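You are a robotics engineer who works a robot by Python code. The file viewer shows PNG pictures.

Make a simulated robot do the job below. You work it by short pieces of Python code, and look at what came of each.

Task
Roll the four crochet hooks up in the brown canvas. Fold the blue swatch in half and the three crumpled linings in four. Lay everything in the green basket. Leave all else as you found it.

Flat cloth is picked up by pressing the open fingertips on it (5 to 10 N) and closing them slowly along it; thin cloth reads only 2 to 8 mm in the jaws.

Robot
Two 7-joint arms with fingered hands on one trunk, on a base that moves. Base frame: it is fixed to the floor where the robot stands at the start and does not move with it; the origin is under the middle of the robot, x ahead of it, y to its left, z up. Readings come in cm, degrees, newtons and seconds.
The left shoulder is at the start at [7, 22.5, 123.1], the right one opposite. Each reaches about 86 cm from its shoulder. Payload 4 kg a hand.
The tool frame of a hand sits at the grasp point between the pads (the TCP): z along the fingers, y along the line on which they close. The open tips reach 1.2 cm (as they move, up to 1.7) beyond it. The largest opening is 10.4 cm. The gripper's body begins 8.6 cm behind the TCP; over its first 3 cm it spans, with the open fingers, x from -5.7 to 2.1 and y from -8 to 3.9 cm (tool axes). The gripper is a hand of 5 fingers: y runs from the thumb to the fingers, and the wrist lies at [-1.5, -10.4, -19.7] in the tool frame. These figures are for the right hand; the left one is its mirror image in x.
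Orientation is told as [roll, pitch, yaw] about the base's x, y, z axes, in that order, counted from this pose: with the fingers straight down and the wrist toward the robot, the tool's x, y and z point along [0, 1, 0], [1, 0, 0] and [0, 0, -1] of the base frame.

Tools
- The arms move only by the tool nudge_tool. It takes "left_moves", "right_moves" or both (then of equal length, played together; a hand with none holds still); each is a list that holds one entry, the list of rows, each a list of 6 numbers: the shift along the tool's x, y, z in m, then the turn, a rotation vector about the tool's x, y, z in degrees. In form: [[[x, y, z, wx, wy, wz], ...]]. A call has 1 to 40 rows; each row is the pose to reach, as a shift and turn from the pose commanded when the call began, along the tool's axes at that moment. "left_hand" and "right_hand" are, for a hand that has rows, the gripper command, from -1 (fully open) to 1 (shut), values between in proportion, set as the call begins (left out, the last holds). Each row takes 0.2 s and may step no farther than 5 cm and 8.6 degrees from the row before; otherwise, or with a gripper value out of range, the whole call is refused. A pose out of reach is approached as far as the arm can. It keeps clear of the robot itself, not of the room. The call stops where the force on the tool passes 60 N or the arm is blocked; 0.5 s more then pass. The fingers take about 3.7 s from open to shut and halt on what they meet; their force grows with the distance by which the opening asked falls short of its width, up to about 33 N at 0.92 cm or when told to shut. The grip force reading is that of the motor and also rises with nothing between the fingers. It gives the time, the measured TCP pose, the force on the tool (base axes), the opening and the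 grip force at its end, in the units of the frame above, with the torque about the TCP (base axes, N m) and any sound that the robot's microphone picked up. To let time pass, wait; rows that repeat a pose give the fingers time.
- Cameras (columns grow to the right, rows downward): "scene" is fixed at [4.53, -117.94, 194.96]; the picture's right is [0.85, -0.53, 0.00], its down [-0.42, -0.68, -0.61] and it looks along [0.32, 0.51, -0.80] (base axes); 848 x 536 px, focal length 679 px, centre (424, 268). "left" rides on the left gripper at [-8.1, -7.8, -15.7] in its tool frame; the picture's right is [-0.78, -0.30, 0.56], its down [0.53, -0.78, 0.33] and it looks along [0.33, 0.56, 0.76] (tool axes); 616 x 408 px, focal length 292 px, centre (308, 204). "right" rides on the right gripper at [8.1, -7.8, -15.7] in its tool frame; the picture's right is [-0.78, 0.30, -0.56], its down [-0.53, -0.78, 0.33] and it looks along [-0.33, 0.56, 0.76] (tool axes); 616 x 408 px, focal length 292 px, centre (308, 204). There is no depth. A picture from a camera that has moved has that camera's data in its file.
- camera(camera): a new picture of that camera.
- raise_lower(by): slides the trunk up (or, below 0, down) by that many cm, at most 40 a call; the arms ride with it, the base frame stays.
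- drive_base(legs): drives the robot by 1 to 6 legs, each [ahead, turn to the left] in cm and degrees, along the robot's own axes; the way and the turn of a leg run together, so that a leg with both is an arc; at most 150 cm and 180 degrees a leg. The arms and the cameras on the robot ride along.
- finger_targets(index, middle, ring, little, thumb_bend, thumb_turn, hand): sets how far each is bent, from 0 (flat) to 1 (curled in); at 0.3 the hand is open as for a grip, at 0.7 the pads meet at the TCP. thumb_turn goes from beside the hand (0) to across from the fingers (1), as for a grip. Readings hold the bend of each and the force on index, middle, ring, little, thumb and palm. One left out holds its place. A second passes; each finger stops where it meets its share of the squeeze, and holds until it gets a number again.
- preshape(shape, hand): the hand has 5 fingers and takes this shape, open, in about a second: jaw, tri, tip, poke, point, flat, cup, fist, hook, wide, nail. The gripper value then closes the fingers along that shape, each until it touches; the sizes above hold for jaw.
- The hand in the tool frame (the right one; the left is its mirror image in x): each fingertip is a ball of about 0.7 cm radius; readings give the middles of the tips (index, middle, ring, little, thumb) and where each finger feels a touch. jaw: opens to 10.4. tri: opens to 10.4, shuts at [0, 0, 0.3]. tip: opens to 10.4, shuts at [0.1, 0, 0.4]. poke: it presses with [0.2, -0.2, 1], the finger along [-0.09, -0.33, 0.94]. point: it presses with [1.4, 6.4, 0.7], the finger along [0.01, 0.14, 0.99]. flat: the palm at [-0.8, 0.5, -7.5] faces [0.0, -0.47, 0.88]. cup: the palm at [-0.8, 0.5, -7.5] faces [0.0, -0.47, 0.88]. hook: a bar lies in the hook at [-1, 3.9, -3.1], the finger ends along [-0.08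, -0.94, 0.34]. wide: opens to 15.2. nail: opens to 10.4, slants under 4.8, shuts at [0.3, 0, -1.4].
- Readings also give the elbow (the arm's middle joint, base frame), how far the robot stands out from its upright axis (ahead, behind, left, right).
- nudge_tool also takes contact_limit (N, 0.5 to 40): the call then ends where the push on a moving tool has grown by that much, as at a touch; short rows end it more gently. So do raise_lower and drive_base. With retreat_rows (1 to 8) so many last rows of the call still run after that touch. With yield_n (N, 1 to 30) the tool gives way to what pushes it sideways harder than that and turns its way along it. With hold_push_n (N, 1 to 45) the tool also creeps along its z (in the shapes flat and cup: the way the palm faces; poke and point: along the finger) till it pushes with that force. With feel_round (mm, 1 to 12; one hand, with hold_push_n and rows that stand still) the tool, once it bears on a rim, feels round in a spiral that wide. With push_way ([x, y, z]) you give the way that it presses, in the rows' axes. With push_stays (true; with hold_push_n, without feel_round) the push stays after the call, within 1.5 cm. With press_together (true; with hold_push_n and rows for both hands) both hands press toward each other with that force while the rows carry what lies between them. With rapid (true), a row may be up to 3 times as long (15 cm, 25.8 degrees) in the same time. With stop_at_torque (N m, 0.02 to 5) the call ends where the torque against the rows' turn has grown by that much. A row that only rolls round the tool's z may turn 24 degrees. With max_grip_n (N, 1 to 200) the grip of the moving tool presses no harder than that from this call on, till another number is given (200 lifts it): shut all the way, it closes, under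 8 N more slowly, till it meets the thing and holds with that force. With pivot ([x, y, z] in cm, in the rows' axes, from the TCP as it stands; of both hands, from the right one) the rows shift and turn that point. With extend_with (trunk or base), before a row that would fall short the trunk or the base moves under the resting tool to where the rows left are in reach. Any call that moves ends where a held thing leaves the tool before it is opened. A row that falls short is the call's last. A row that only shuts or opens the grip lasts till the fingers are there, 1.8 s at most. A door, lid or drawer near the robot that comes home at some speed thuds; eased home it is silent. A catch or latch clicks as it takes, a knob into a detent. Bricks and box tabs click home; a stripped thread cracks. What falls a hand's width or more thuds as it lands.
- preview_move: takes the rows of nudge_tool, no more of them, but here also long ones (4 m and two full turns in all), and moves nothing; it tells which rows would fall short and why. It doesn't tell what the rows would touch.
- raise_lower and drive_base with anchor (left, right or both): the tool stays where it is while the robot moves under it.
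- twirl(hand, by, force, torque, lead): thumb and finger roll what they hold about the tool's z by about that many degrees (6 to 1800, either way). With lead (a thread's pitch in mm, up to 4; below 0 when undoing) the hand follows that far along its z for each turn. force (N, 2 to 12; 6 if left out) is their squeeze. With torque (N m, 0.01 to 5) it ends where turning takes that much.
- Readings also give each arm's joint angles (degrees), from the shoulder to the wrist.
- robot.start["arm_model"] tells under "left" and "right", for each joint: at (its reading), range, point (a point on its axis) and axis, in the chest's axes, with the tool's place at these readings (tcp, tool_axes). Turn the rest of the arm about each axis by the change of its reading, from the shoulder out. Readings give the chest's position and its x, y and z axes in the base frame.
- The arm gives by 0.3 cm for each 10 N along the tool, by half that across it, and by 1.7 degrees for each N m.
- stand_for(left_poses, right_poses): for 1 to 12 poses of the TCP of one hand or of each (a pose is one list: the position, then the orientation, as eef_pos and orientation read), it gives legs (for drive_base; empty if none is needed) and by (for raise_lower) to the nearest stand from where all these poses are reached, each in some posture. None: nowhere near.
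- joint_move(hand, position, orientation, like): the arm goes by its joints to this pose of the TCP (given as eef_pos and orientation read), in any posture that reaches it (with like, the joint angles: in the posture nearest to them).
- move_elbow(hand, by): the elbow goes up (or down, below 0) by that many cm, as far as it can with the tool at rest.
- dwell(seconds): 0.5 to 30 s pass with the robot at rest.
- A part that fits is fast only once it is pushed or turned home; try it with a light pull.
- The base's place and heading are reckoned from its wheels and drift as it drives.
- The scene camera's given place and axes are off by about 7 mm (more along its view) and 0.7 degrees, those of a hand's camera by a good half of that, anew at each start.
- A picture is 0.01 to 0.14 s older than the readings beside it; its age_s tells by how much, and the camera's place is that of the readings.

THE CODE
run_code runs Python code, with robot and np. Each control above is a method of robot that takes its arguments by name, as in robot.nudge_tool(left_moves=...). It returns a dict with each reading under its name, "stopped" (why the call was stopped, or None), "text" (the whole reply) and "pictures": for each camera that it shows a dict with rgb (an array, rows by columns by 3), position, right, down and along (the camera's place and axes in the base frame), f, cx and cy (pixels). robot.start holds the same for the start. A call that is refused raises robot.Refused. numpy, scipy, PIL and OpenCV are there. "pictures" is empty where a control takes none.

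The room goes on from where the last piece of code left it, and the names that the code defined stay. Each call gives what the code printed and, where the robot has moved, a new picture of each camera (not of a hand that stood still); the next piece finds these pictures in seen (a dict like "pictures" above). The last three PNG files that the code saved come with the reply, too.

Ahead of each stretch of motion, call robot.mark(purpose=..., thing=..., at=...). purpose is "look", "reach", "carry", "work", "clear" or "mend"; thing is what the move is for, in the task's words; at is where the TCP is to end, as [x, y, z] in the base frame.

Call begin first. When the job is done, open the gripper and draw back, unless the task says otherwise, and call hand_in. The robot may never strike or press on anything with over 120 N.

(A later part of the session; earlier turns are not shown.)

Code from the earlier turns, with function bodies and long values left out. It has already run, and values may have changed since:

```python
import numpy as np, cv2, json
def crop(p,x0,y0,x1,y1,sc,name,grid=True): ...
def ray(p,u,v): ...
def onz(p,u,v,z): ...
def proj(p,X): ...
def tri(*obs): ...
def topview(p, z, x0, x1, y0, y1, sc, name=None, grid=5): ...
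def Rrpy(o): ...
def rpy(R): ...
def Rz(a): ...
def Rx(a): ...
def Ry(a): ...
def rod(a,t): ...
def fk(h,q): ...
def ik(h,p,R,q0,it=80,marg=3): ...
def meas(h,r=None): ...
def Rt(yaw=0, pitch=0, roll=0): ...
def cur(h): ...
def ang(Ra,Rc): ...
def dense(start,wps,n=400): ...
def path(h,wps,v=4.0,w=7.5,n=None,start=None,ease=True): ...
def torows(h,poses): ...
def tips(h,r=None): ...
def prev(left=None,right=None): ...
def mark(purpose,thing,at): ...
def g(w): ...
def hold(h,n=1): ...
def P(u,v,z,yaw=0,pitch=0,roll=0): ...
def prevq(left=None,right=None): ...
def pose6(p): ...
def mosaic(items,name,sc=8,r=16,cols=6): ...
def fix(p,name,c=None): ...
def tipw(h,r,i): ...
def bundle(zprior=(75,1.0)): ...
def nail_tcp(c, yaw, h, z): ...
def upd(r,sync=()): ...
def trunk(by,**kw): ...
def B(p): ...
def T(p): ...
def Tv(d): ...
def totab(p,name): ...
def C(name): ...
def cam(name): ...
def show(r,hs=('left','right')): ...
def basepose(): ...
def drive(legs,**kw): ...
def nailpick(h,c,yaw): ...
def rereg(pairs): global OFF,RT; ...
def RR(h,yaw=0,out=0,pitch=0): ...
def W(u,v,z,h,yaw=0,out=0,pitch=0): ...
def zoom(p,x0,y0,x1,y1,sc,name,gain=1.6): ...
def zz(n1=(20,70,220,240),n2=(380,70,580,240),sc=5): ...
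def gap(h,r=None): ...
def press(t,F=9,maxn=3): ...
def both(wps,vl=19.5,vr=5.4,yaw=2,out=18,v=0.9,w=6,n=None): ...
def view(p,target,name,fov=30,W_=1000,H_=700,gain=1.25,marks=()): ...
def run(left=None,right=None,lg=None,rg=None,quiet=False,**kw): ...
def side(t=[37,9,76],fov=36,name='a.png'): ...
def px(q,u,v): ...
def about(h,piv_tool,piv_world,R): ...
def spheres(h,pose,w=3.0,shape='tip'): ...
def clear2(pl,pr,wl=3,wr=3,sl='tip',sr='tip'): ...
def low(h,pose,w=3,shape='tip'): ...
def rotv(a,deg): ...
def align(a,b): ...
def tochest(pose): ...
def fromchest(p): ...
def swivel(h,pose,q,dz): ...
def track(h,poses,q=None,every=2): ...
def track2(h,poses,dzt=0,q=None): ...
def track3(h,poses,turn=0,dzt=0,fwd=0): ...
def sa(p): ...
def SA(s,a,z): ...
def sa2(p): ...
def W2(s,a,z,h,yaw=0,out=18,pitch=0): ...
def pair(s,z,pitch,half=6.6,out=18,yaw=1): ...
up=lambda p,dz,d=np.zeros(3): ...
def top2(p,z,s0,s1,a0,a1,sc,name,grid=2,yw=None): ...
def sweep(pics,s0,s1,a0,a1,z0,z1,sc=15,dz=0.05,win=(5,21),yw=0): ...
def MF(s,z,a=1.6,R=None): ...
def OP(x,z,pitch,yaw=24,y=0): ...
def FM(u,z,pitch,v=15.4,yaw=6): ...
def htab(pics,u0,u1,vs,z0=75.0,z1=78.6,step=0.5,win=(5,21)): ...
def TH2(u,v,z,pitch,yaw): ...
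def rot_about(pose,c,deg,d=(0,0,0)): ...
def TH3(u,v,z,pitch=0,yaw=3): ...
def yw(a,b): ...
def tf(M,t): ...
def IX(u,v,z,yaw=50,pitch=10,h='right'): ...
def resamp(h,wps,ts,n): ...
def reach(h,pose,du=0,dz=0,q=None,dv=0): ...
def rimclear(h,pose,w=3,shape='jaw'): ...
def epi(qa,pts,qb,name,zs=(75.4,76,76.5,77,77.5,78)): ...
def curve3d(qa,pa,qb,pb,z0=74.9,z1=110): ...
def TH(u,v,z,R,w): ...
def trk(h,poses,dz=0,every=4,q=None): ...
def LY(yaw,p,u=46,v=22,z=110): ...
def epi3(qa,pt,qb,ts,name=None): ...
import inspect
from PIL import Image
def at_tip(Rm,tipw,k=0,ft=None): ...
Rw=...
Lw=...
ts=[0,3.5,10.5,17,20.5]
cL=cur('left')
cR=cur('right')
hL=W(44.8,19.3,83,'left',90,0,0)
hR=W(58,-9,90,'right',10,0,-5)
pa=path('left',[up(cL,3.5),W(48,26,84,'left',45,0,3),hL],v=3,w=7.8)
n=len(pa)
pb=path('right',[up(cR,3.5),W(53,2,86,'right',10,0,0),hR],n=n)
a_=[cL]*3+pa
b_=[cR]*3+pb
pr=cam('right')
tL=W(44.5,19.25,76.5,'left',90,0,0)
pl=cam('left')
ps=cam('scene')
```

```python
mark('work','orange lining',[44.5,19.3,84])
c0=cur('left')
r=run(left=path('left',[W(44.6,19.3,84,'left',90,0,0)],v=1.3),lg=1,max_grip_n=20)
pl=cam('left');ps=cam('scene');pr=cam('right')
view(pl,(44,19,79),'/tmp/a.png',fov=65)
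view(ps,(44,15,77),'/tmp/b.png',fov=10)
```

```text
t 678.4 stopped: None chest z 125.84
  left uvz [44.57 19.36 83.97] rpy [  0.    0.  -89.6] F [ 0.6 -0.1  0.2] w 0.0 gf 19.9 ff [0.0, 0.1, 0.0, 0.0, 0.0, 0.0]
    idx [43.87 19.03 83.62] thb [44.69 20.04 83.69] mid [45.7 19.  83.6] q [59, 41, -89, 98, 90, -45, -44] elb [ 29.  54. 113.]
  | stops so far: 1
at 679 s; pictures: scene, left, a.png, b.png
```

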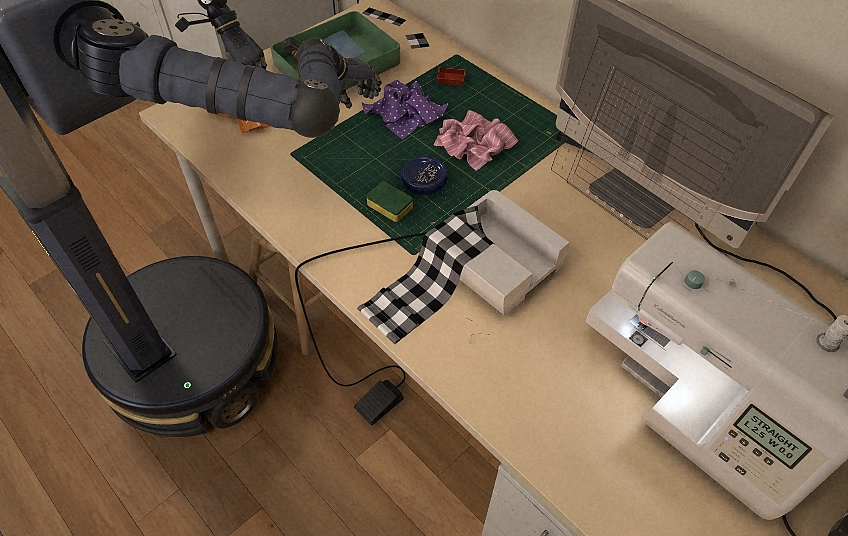

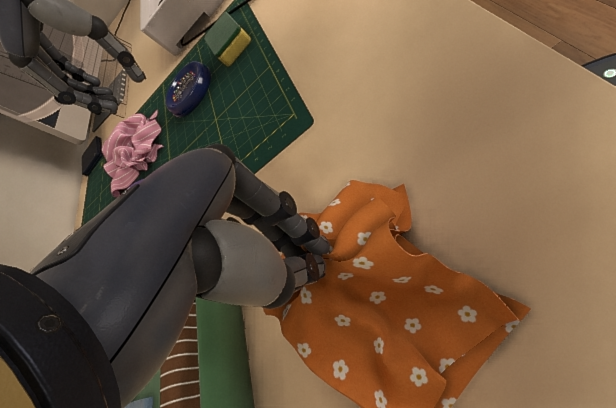

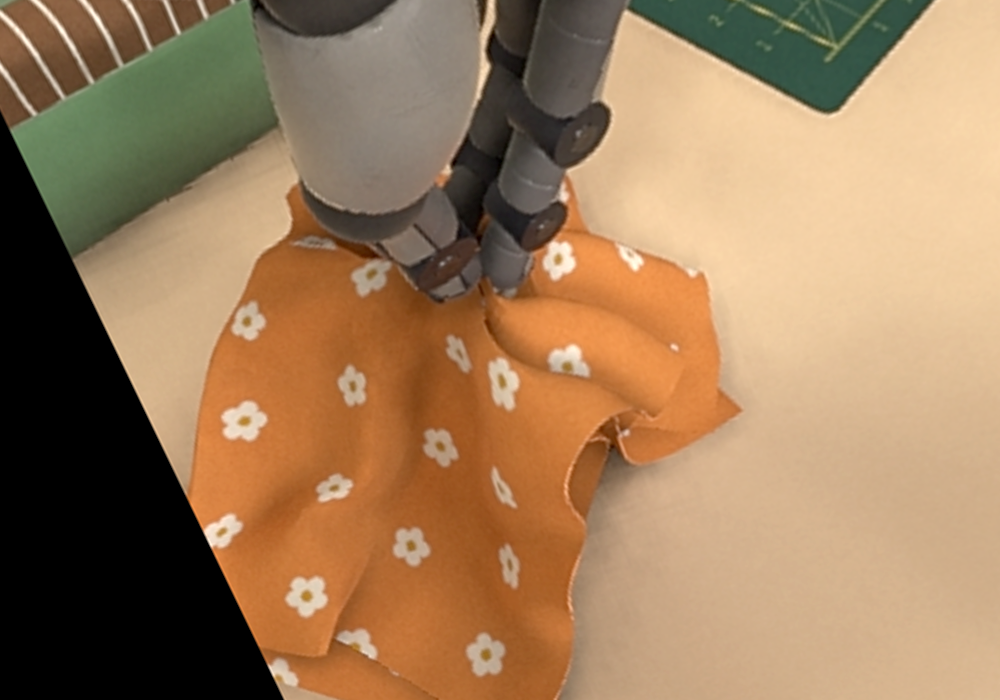

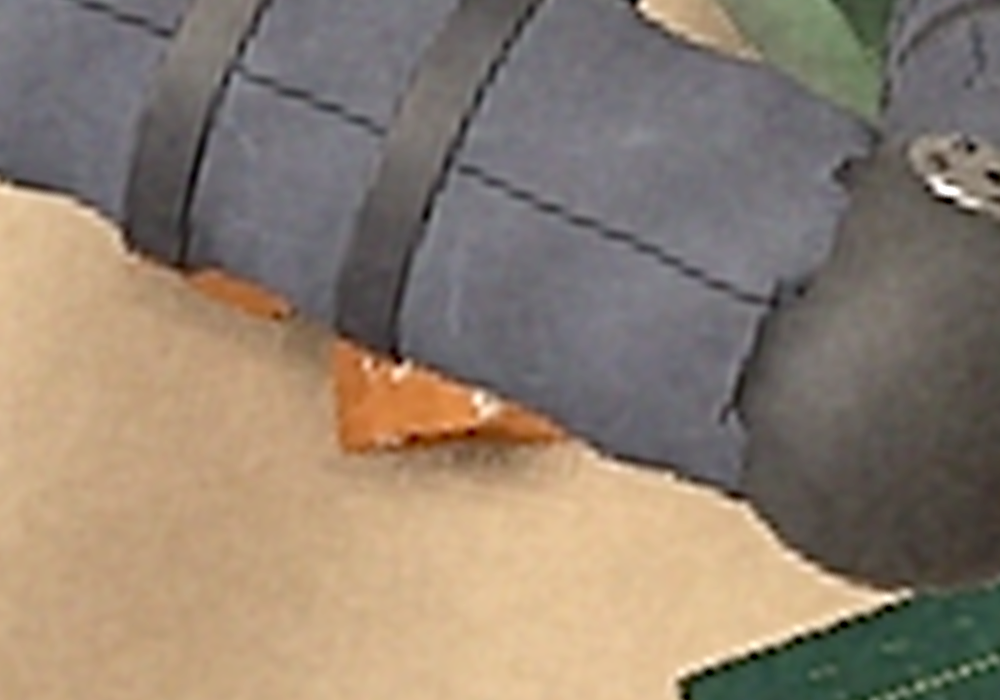

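```python
mark('work','orange lining',[45,19.3,93])
r=run(left=path('left',[W(45,19.3,93,'left',90,0,0)],v=1.8))
pl=cam('left');ps=cam('scene');pr=cam('right')
view(pl,(45,19,86),'/tmp/a.png',fov=65)
view(ps,(45,19,85),'/tmp/b.png',fov=12)
```

```text
t 680.6 stopped: None chest z 125.82
  left uvz [44.97 19.37 92.96] rpy [  0.    0.  -89.6] F [ 1.2  1.  -1.1] w 0.0 gf 20.4 ff [0.0, 0.1, 0.0, 0.0, 0.0, 0.0]
    idx [44.27 19.03 92.61] thb [45.08 20.04 92.68] mid [46.1 19.  92.6] q [68, 44, -86, 106, 93, -52, -37] elb [ 30.  56. 117.]
  | stops so far: 1
at 681 s; pictures: scene, left, a.png, b.png
```

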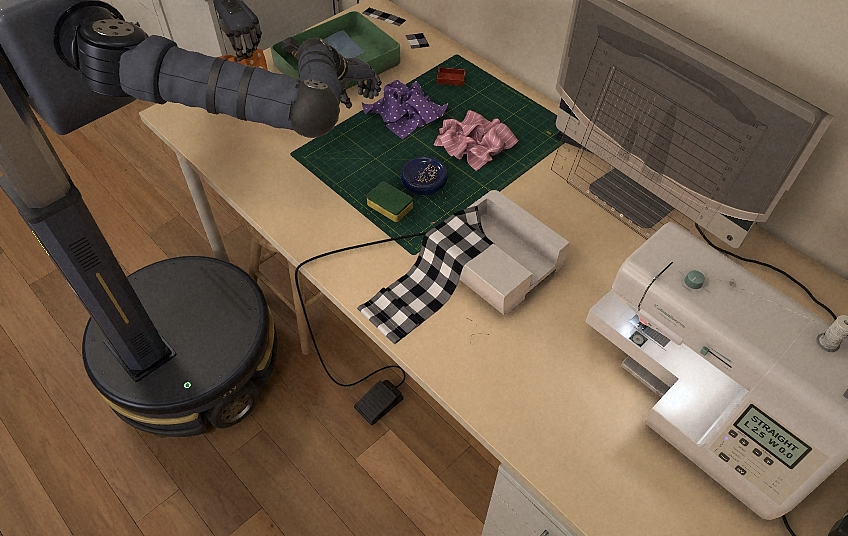

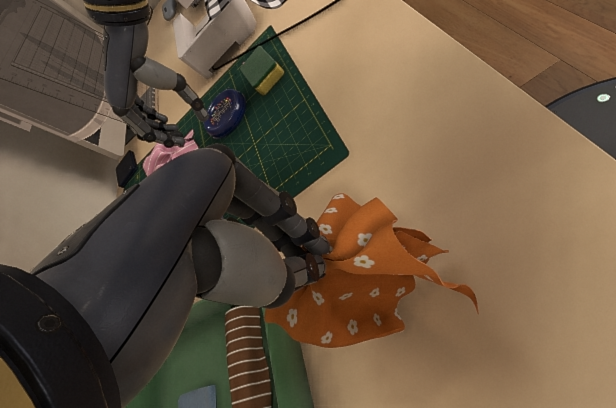

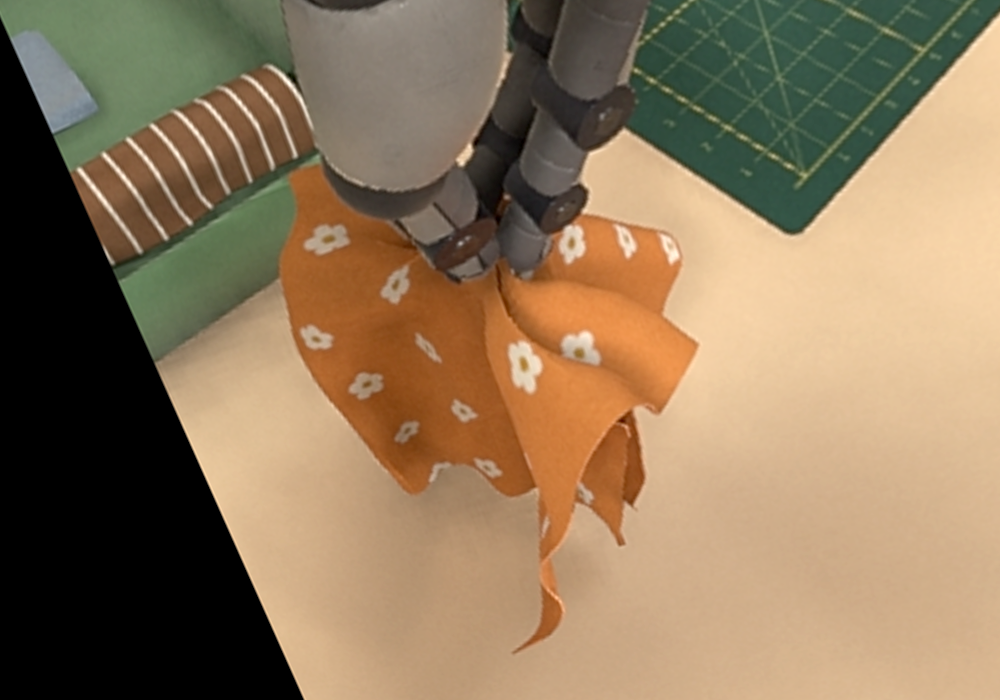

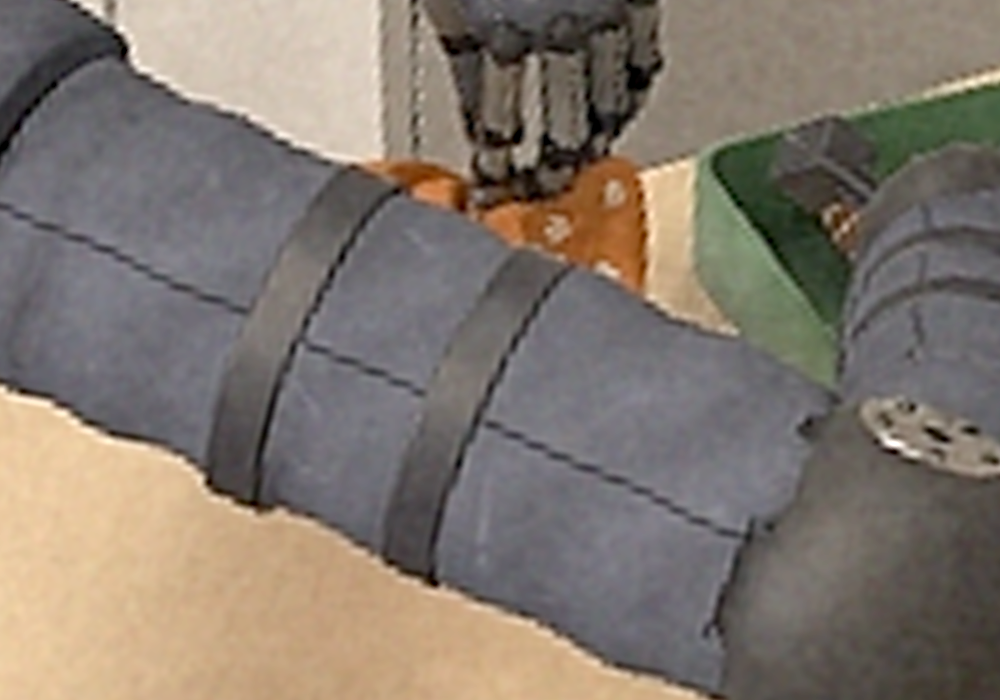

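```python
mark('carry','orange lining',[66,18,98])
r=trunk(-13,anchor='both');show(r)
tgt=W(68,18,98,'left',3,0,-20)
w_=path('left',[W(54,19,98,'left',55,0,-6),tgt],v=3.0,w=6.5)
print(len(w_),min(clear2(x,cur('right'),0,3.4,'jaw','jaw')[0] for x in w_));trk('left',w_)
for pose in [W(86,18,92,'left',3,0,-40),W(86,18,92,'left',3,0,-50),W(80,18,84,'left',3,0,-38),W(74,18,78,'left',3,0,-33)]:
    print(reach('left',pose),rimclear('left',pose,0),low('left',pose,0,'jaw'))
```

```text
t 683.8 stopped: None chest z 113.1
  left uvz [45.   19.34 93.01] rpy [  0.    0.  -89.7] F [1.2 1.8 1.7] w 0.0 gf 19.9 ff [0.0, 0.0, 0.1, 0.0, 0.0, 0.0]
    idx [44.31 19.   92.66] thb [45.12 20.01 92.73] mid [46.1 19.  92.6] q [81, 46, -79, 111, 103, -63, -30] elb [ 31.  56. 110.]
  right uvz [58.02 -9.09 90.1 ] rpy [-0.9 -4.8 10.1] F [-0.8  0.6  1.7] w 3.41 gf 0.1 ff [0.0, 0.0, 0.0, 0.0, 0.0, 0.0]
    idx [60.3  -8.05 89.88] thb [55.55 -9.55 89.62] mid [60.6 -9.8 89.9] q [88, 57, -95, 114, 50, -60, 60] elb [ 29. -38. 112.]
  | stops so far: 1
16 8.7
0 [ 81  46 -79 111 103 -63 -29] err 0.0 elb(chest) [31. 45. -3.] wr [46. 18. -0.]
4 [ 88  45 -80 110  89 -59  -2] err 0.0 elb(chest) [32. 44. -1.] wr [47. 17.  4.]
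8 [ 89  41 -83 107  65 -57  29] err 0.0 elb(chest) [33. 43. -0.] wr [47. 15.  3.]
12 [ 86  33 -83 101  42 -65  58] err 0.0 elb(chest) [36. 39. -2.] wr [49. 11.  1.]
15 [ 85  27 -83  95  33 -71  69] err 0.0 elb(chest) [37. 36. -3.] wr [51.  8. -0.]
([65, 2, -54, 43, -11, -32, 61], 0.0, [38.0, 22.0, -13.0]) 9.9 90.38
([55, -5, -28, 44, -46, -21, 63], 0.0, [35.0, 19.0, -18.0]) 9.8 90.2
([51, 7, -51, 59, -20, -37, 62], 0.0, [33.0, 25.0, -20.0]) 6.7 82.39
([44, 12, -55, 69, -19, -43, 65], 0.0, [30.0, 28.0, -23.0]) 1.4 76.43
at 684 s; pictures: scene
```

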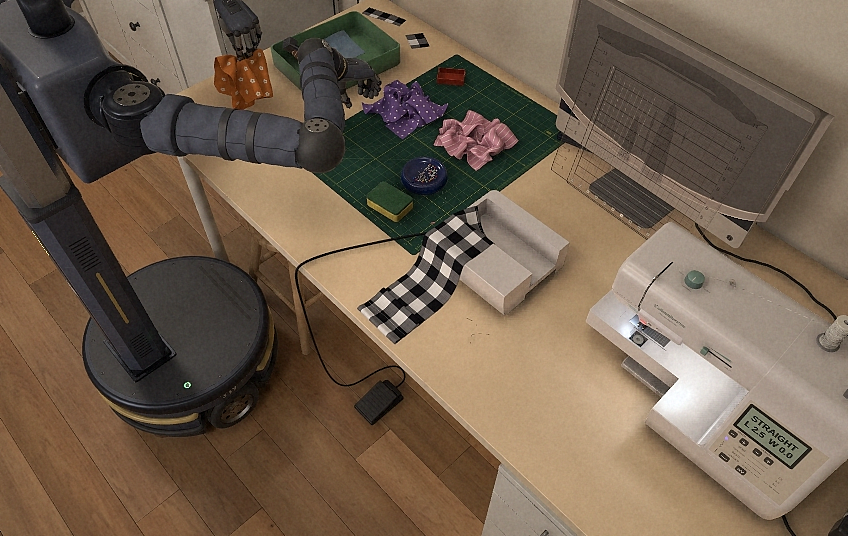

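```python
pl=cam('left');ps=cam('scene');pr=cam('right')
ql=view(pl,(45,19,86),'/tmp/a.png',fov=55)
qs=view(ps,(45,19,86),'/tmp/b.png',fov=9)
```

```text
at 684 s; pictures: a.png, b.png
```

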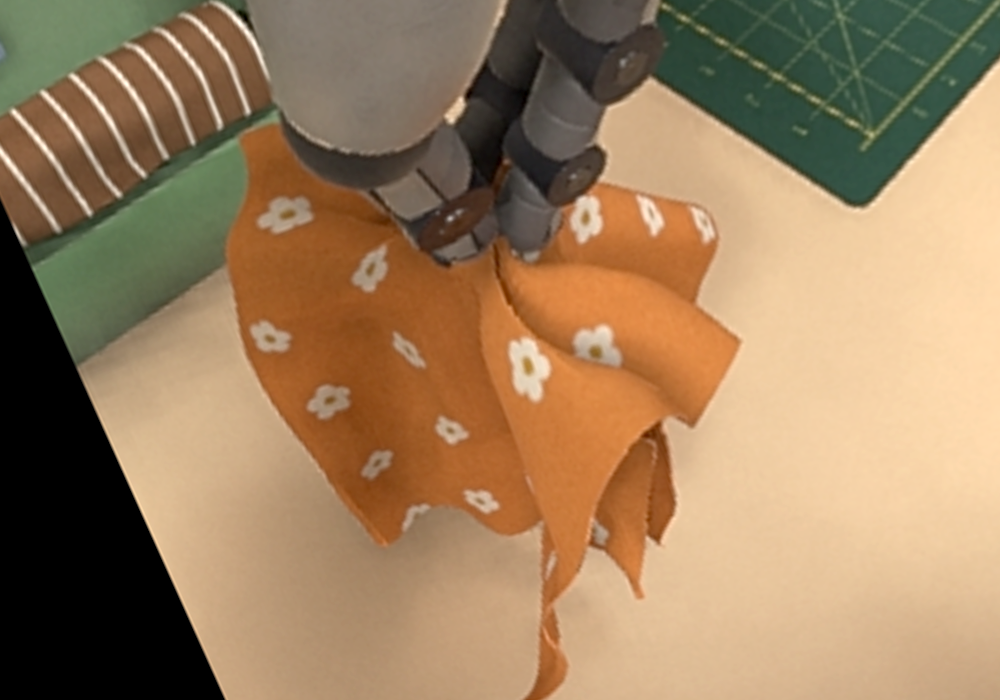

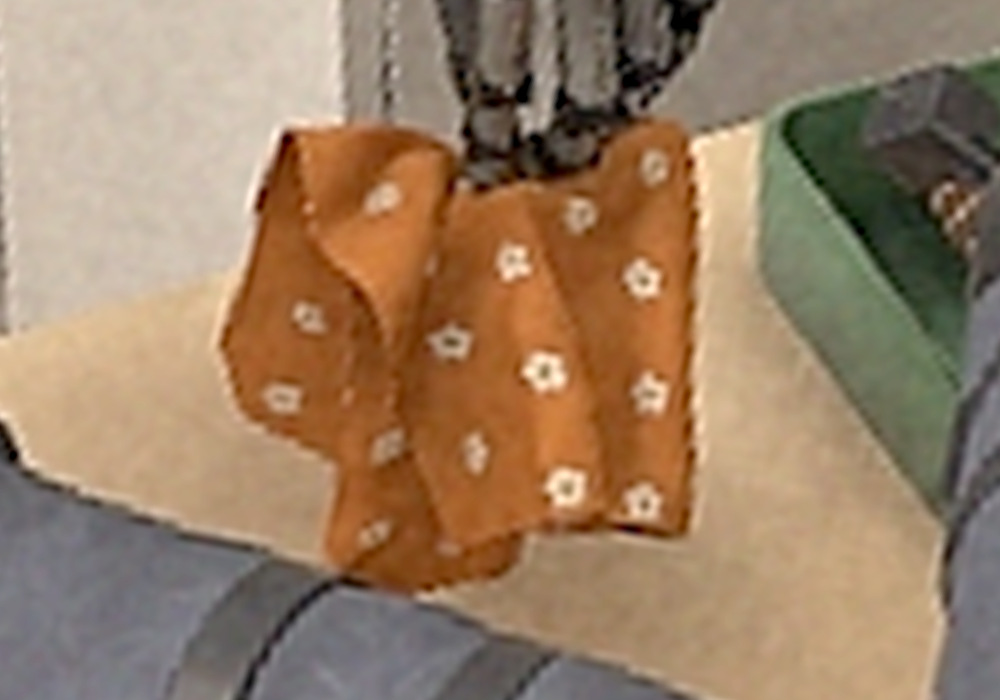

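```python
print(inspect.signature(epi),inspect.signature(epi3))
ql=view(pl,(44,19,85),None,fov=62)
im=qs['rgb'].copy();iml=ql['rgb'].copy()
q55=view(pl,(45,19,86),None,fov=55)
pts={'P1':(640,597),'P2':(660,543),'F':(385,543),'E':(500,535),'R1':(738,343),'R2':(692,424),'R3':(716,235)}
cols=[(255,0,0),(0,255,0),(0,0,255),(255,255,0),(0,255,255),(255,0,255),(255,255,255),(0,0,0)]
o,d=ray(pl,478,312);X=o+d*20;pts['P3']=tuple(proj(q55,X))
for (k,(x,y)),c_ in zip(pts.items(),cols):
    for z in range(76,96,2):
        X=onz(q55,x,y,z);a,b=proj(qs,X);cv2.circle(im,(int(a),int(b)),3,c_,-1)
        if z%4==0:cv2.putText(im,f'{k}:{z}',(int(a)+4,int(b)),cv2.FONT_HERSHEY_SIMPLEX,0.4,c_,1)
Image.fromarray(im).save('/tmp/a.png');Image.fromarray(iml).save('/tmp/b.png')
```

```text
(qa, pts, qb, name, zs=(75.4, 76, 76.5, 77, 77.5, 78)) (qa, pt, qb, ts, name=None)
at 684 s; pictures: a.png, b.png
```

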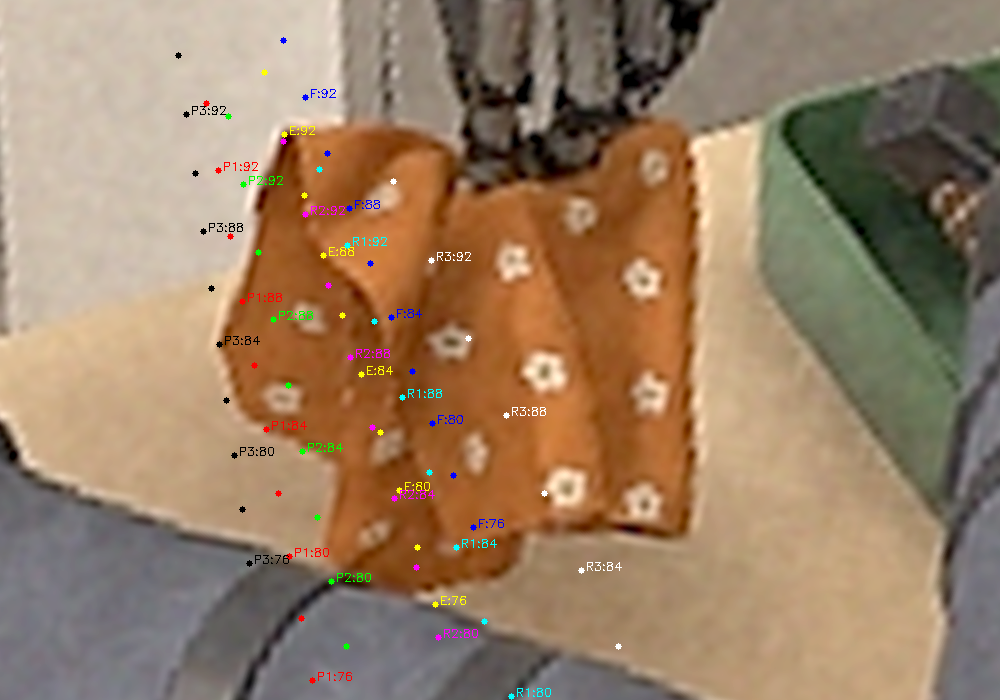

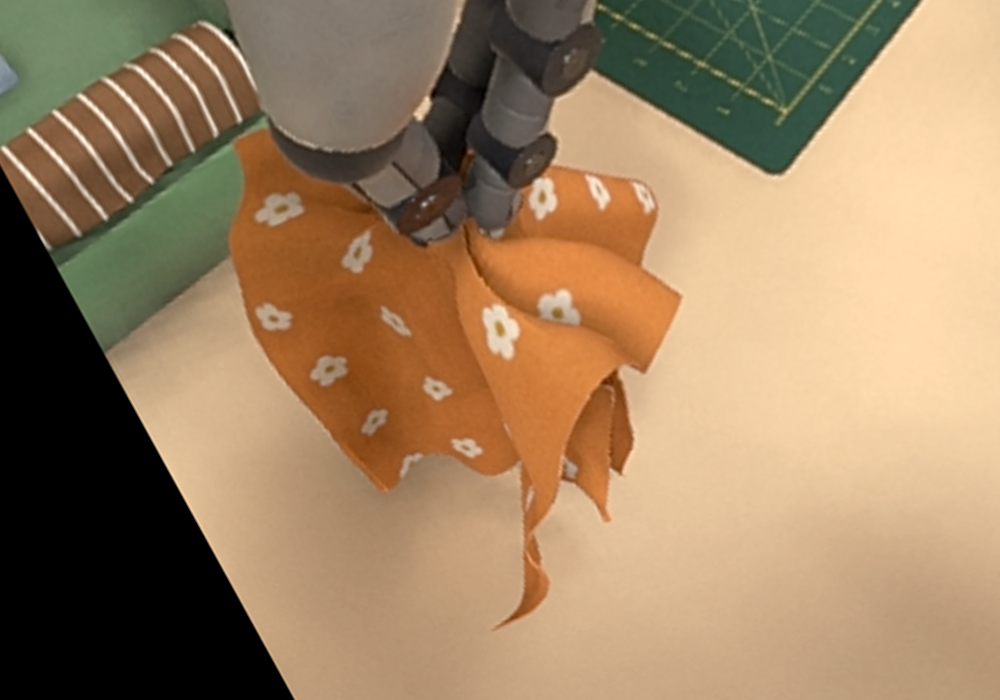

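```python
tgt=W(78,18,96,'left',3,0,-36)
w_=path('left',[W(53,19,97.5,'left',58,0,-6),W(66,18.3,98,'left',15,0,-22),tgt],v=3.0,w=6.5)
print(len(w_),min(clear2(x,cur('right'),0,3.4,'jaw','jaw')[0] for x in w_));trk('left',w_)
mark('carry','orange lining',tgt[0])
r=run(left=w_+[tgt]*3)
pl=cam('left');ps=cam('scene');pr=cam('right')
ql=view(pl,(80,18,88),'/tmp/a.png',fov=62)
qs=view(ps,(79,18,86),'/tmp/b.png',fov=12)
qr=view(pr,(79,18,86),'/tmp/c.png',fov=45)
```

```text
19 9.0
0 [ 81  46 -79 111 103 -63 -29] err 0.0 elb(chest) [31. 45. -3.] wr [46. 18. -0.]
4 [ 87  45 -80 111  88 -59  -3] err 0.0 elb(chest) [32. 44. -1.] wr [46. 17.  3.]
8 [ 88  42 -83 110  64 -56  28] err 0.0 elb(chest) [33. 43. -1.] wr [46. 15.  2.]
12 [ 84  34 -82 103  38 -63  56] err 0.0 elb(chest) [35. 39. -3.] wr [48. 11.  0.]
16 [ 78  23 -82  83  14 -56  71] err 0.0 elb(chest) [37. 34. -6.] wr [55.  8. -6.]
18 [ 77  20 -81  75   9 -53  74] err 0.0 elb(chest) [38. 32. -7.] wr [57.  8. -7.]
t 688.7 stopped: None chest z 112.88
  left uvz [78.04 18.14 95.9 ] rpy [  2.1 -36.   -3.4] F [ 0.8 -0.2  1.1] w 0.0 gf 20.1 ff [0.0, 0.0, 0.0, 0.0, 0.1, 0.0]
    idx [78.49 17.43 95.79] thb [77.72 18.38 95.31] mid [78.6 19.3 95.9] q [76, 20, -81, 76, 9, -53, 74] elb [ 38.  44. 106.]
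  | stops so far: 1
at 689 s; pictures: scene, left, a.png, b.png, c.png
```

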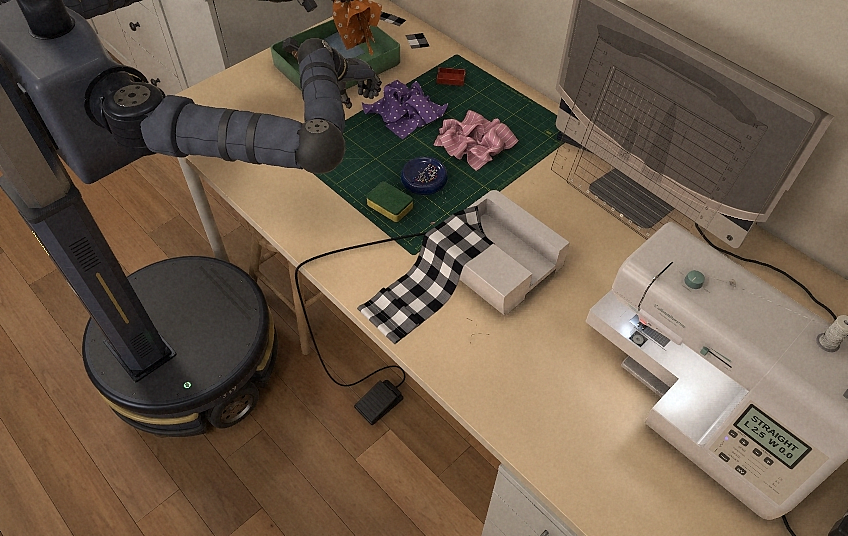

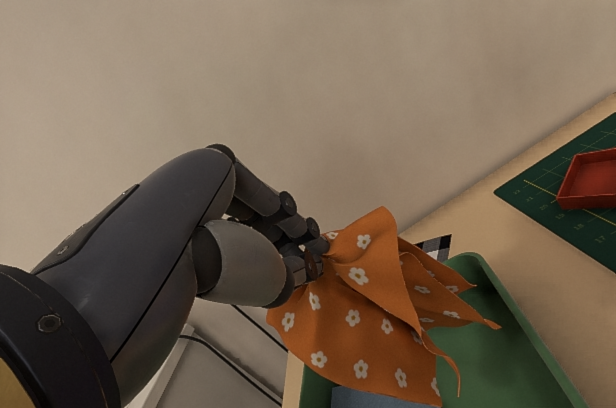

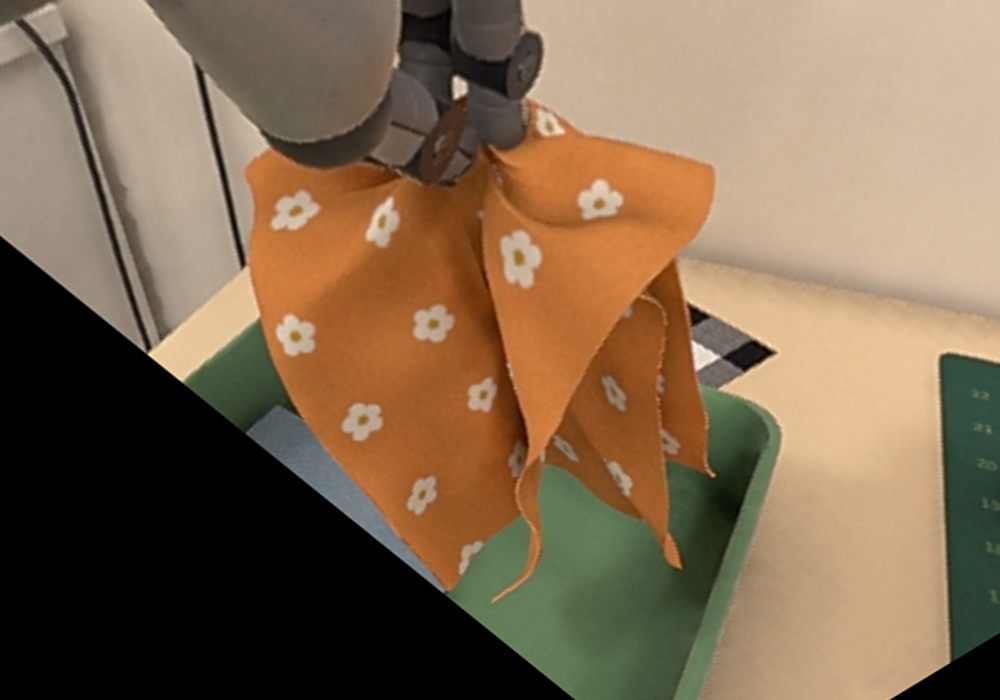

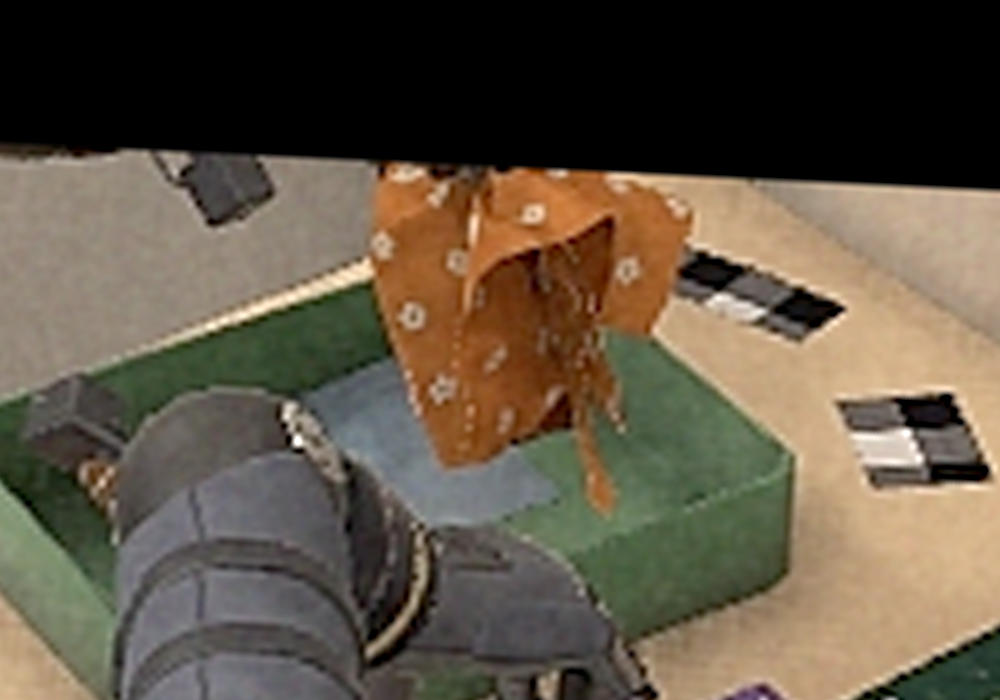

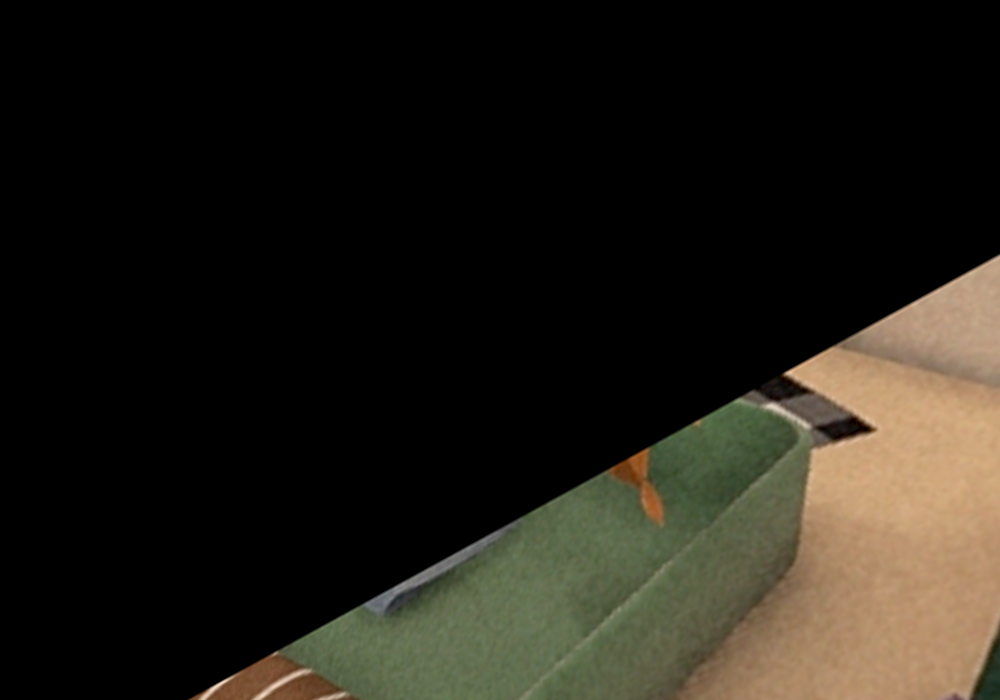

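```python
print('P1',tri((ql,682,567),(qs,608,516)),tri((ql,682,567),(qs,608,516),(qr,661,524)))
print('P2',tri((ql,714,476),(qs,622,432)),tri((ql,714,476),(qs,622,432),(qr,698,428)))
print('P3',tri((ql,492,602),(qs,470,462)),tri((ql,492,602),(qs,447,468)))
print('F',tri((ql,452,590),(qs,447,468)))
print('R1',tri((ql,714,170),(qs,612,217)))
print('inner fold',tri((ql,655,298),(qs,560,280)),tri((ql,655,298),(qs,570,300)),tri((ql,655,298),(qs,590,330)))
print('left top',tri((ql,248,170),(qs,385,170)))
```

```text
P1 (array([79.94, 11.56, 80.9 ]), [0.07, 0.07]) (array([79.94, 11.7 , 80.8 ]), [0.19, 0.05, 0.22])
P2 (array([80.31, 11.25, 85.09]), [0.01, 0.01]) (array([80.41, 11.23, 84.81]), [0.13, 0.22, 0.32])
P3 (array([75.94, 16.35, 82.25]), [0.33, 0.33]) (array([75.18, 16.28, 82.62]), [0.13, 0.13])
F (array([76.23, 18.02, 81.09]), [0.04, 0.04])
R1 (array([80.86, 12.88, 94.43]), [0.02, 0.02])
inner fold (array([78.71, 13.44, 91.96]), [0.03, 0.03]) (array([79.39, 13.51, 91.09]), [0.37, 0.37]) (array([80.68, 13.66, 89.61]), [0.84, 0.84])
left top (array([75.91, 22.1 , 94.43]), [0.54, 0.54])
at 689 s; pictures: none, as the robot has not moved
```

```python
wps=[cur('left'),W(66,19,98,'left',3,0,-22),W(55,20,97,'left',3,0,-10),W(53.5,20,90.5,'left',3,0,-8),W(48,20,86,'left',3,0,-8),W(42.5,20,81,'left',3,0,-8),W(38,20,77.3,'left',3,0,-8)]
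ts=[0,9,18,26,36,46,54]
w_=resamp('left',wps,ts,32)
print(min(clear2(x,cur('right'),0,3.4,'jaw','jaw')[0] for x in w_));trk('left',w_)
```

```text
8.2
0 [ 77  21 -81  79  11 -56  73] err 0.0 elb(chest) [38. 33. -7.] wr [56.  8. -6.]
4 [ 80  27 -80  94  23 -68  70] err 0.0 elb(chest) [37. 36. -5.] wr [51.  9. -2.]
8 [ 81  33 -78 111  34 -82  71] err 0.0 elb(chest) [35. 39. -4.] wr [44. 10.  1.]
12 [ 79  36 -77 120  40 -88  74] err 0.0 elb(chest) [34. 40. -5.] wr [40. 10.  0.]
16 [ 72  37 -82 122  32 -86  78] err 0.0 elb(chest) [33. 41. -8.] wr [39. 10. -6.]
20 [ 67  38 -86 130  25 -89  84] err 0.0 elb(chest) [ 32.  41. -10.] wr [34. 10. -9.]
24 [ 62  39 -92 134  15 -91  89] err 0.0 elb(chest) [ 31.  42. -13.] wr [ 30.  11. -13.]
28 [ 57  39 -96 136   8 -93  92] err 0.0 elb(chest) [ 29.  42. -15.] wr [ 26.  11. -16.]
31 [ 54  38 -99 137   3 -94  94] err 0.0 elb(chest) [ 29.  41. -16.] wr [ 25.  11. -17.]
at 689 s; pictures: none, as the robot has not moved
```

```python
mark('mend','orange lining',wps[-1][0])
r=run(left=w_)
pl=cam('left');ps=cam('scene');pr=cam('right')
ql=view(pl,(44,20,76),'/tmp/a.png',fov=62)
qs=view(ps,(44,20,76),'/tmp/b.png',fov=10)
topview(pl,75.6,30,62,0,42,20,'/tmp/c.png')
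```

```text
t 696.3 stopped: None chest z 112.91
  left uvz [37.95 19.89 77.35] rpy [ 0.5 -8.3 -3. ] F [0.7 0.5 0.8] w 0.0 gf 19.9 ff [0.0, 0.0, 0.0, 0.0, 0.1, 0.1]
    idx [38.29 19.18 77.05] thb [37.41 20.14 77.05] mid [38.4 21.  77.1] q [54, 38, -99, 137, 3, -95, 94] elb [28. 53. 97.]
  | stops so far: 1
at 697 s; pictures: scene, left, a.png, b.png, c.png
```

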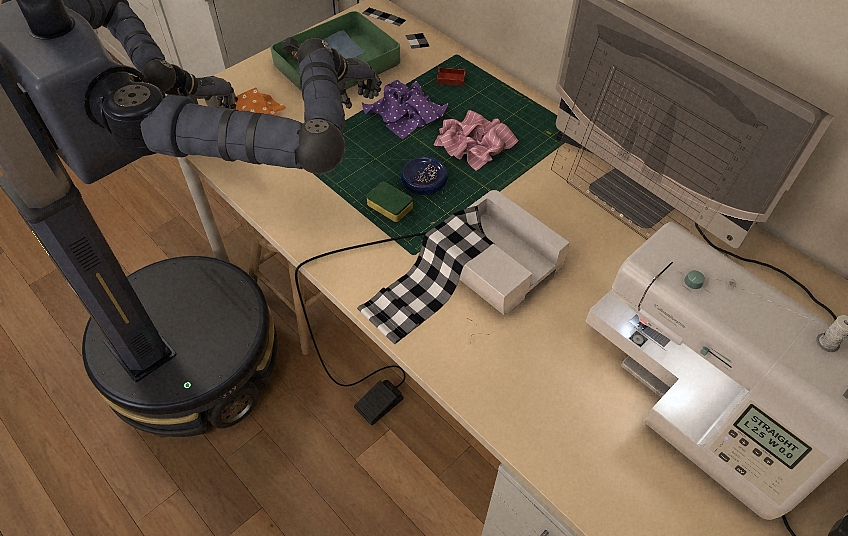

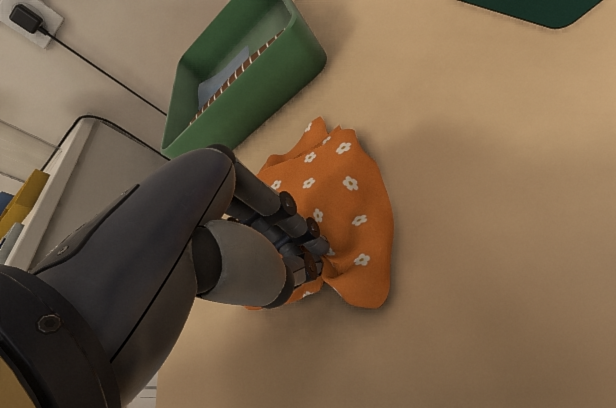

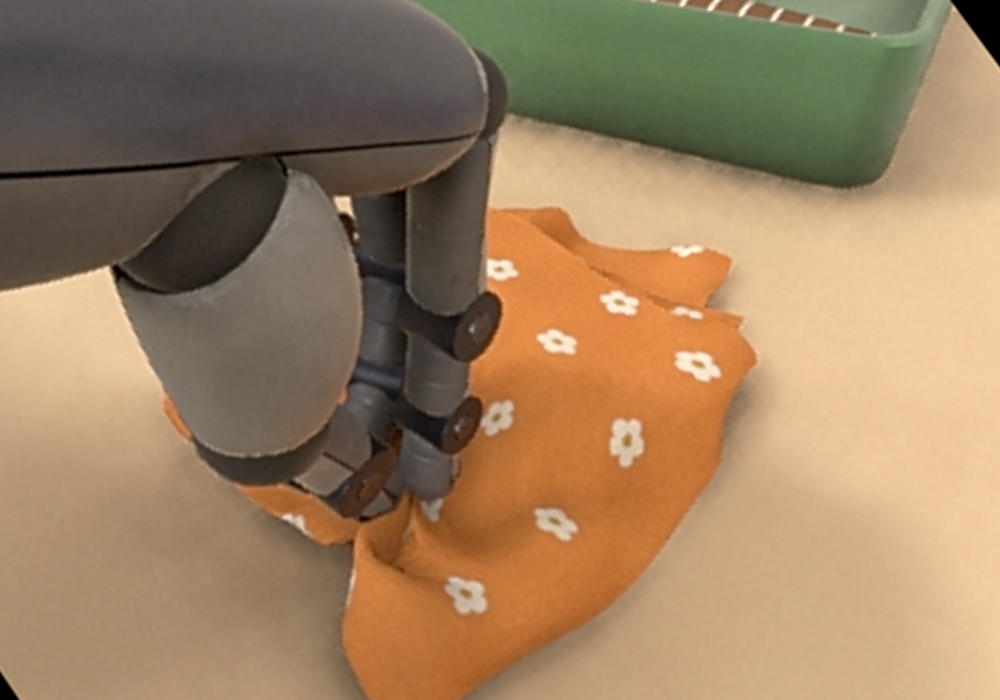

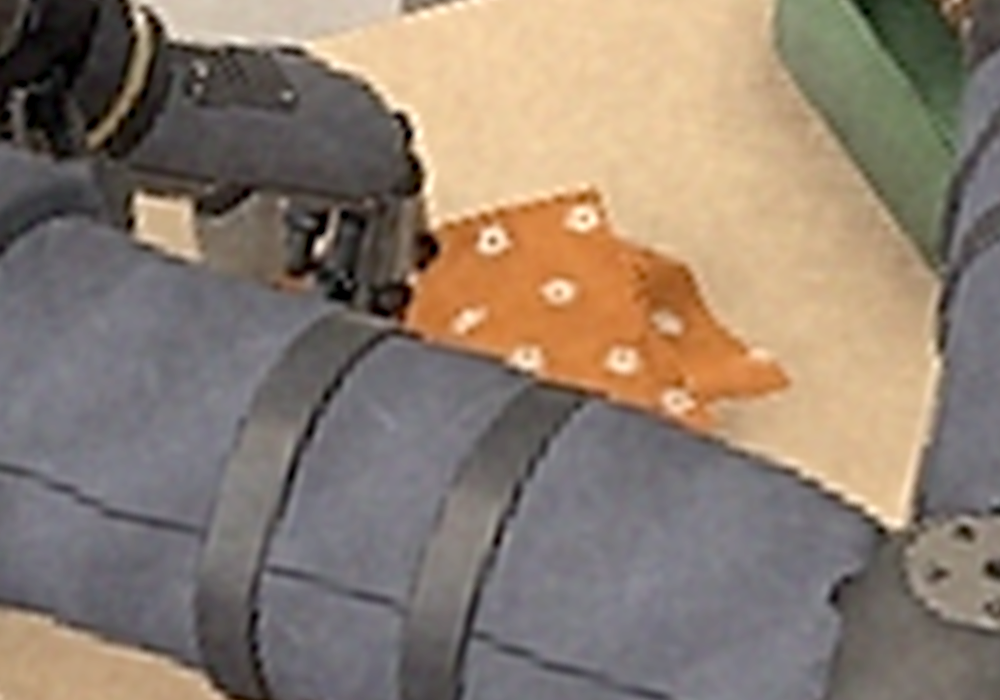

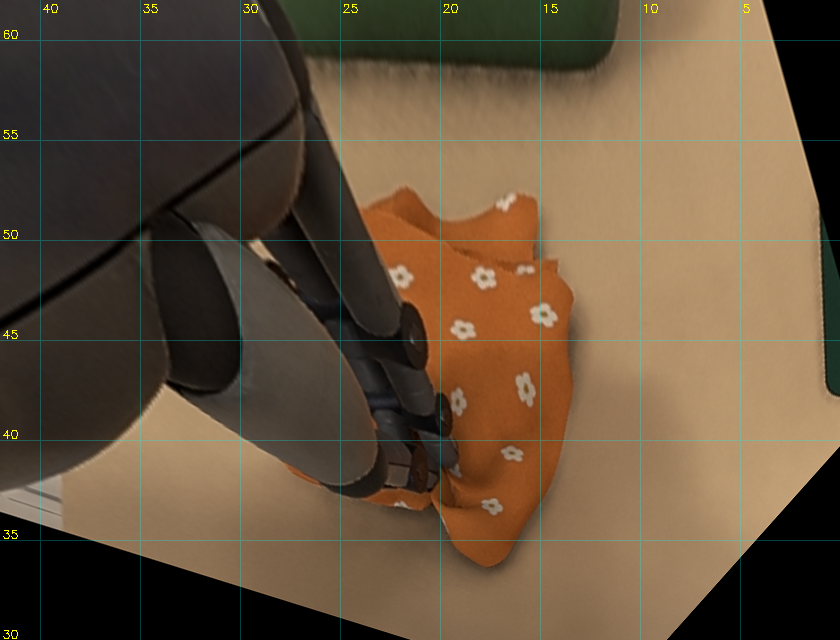

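```python
c0=cur('left')
mark('clear','orange lining',[38,26,87])
w_=[c0]*2+[up(c0,0.4)]+path('left',[W(37,20.3,81,'left',3,0,-6),W(39,27,87,'left',5,0,5)],v=2.5,start=up(c0,0.4))
r=run(left=w_,lg=g(3.0))
pl=cam('left');ps=cam('scene');pr=cam('right')
ql=view(pl,(44,20,76),'/tmp/a.png',fov=50)
qs=view(ps,(44,20,76),'/tmp/b.png',fov=10)
topview(pl,75.6,30,62,0,42,20,'/tmp/c.png')
```

```text
!! off by 7.1 left
t 699.0 stopped: None chest z 112.91
  left uvz [37.19 21.28 83.2 ] rpy [ 0.  -2.3 -3.5] F [ 0.6 -0.5  1.3] w 2.95 gf 0.1 ff [0.1, 0.1, 0.0, 0.0, 0.0, 0.0]
    idx [39.38 20.6  82.9 ] thb [34.94 21.44 82.74] mid [39.5 22.3 82.9] q [60, 41, -90, 144, 22, -98, 90] elb [ 29.  54. 100.]
  | left hand out of reach, approached as far as the arm can: row 7 (row 7: joint 4 at its end (1 is at the shoulder); short by 0.6 cm and 1.0 degrees) | stops so far: 1
at 699 s; pictures: scene, left, a.png, b.png, c.png
```

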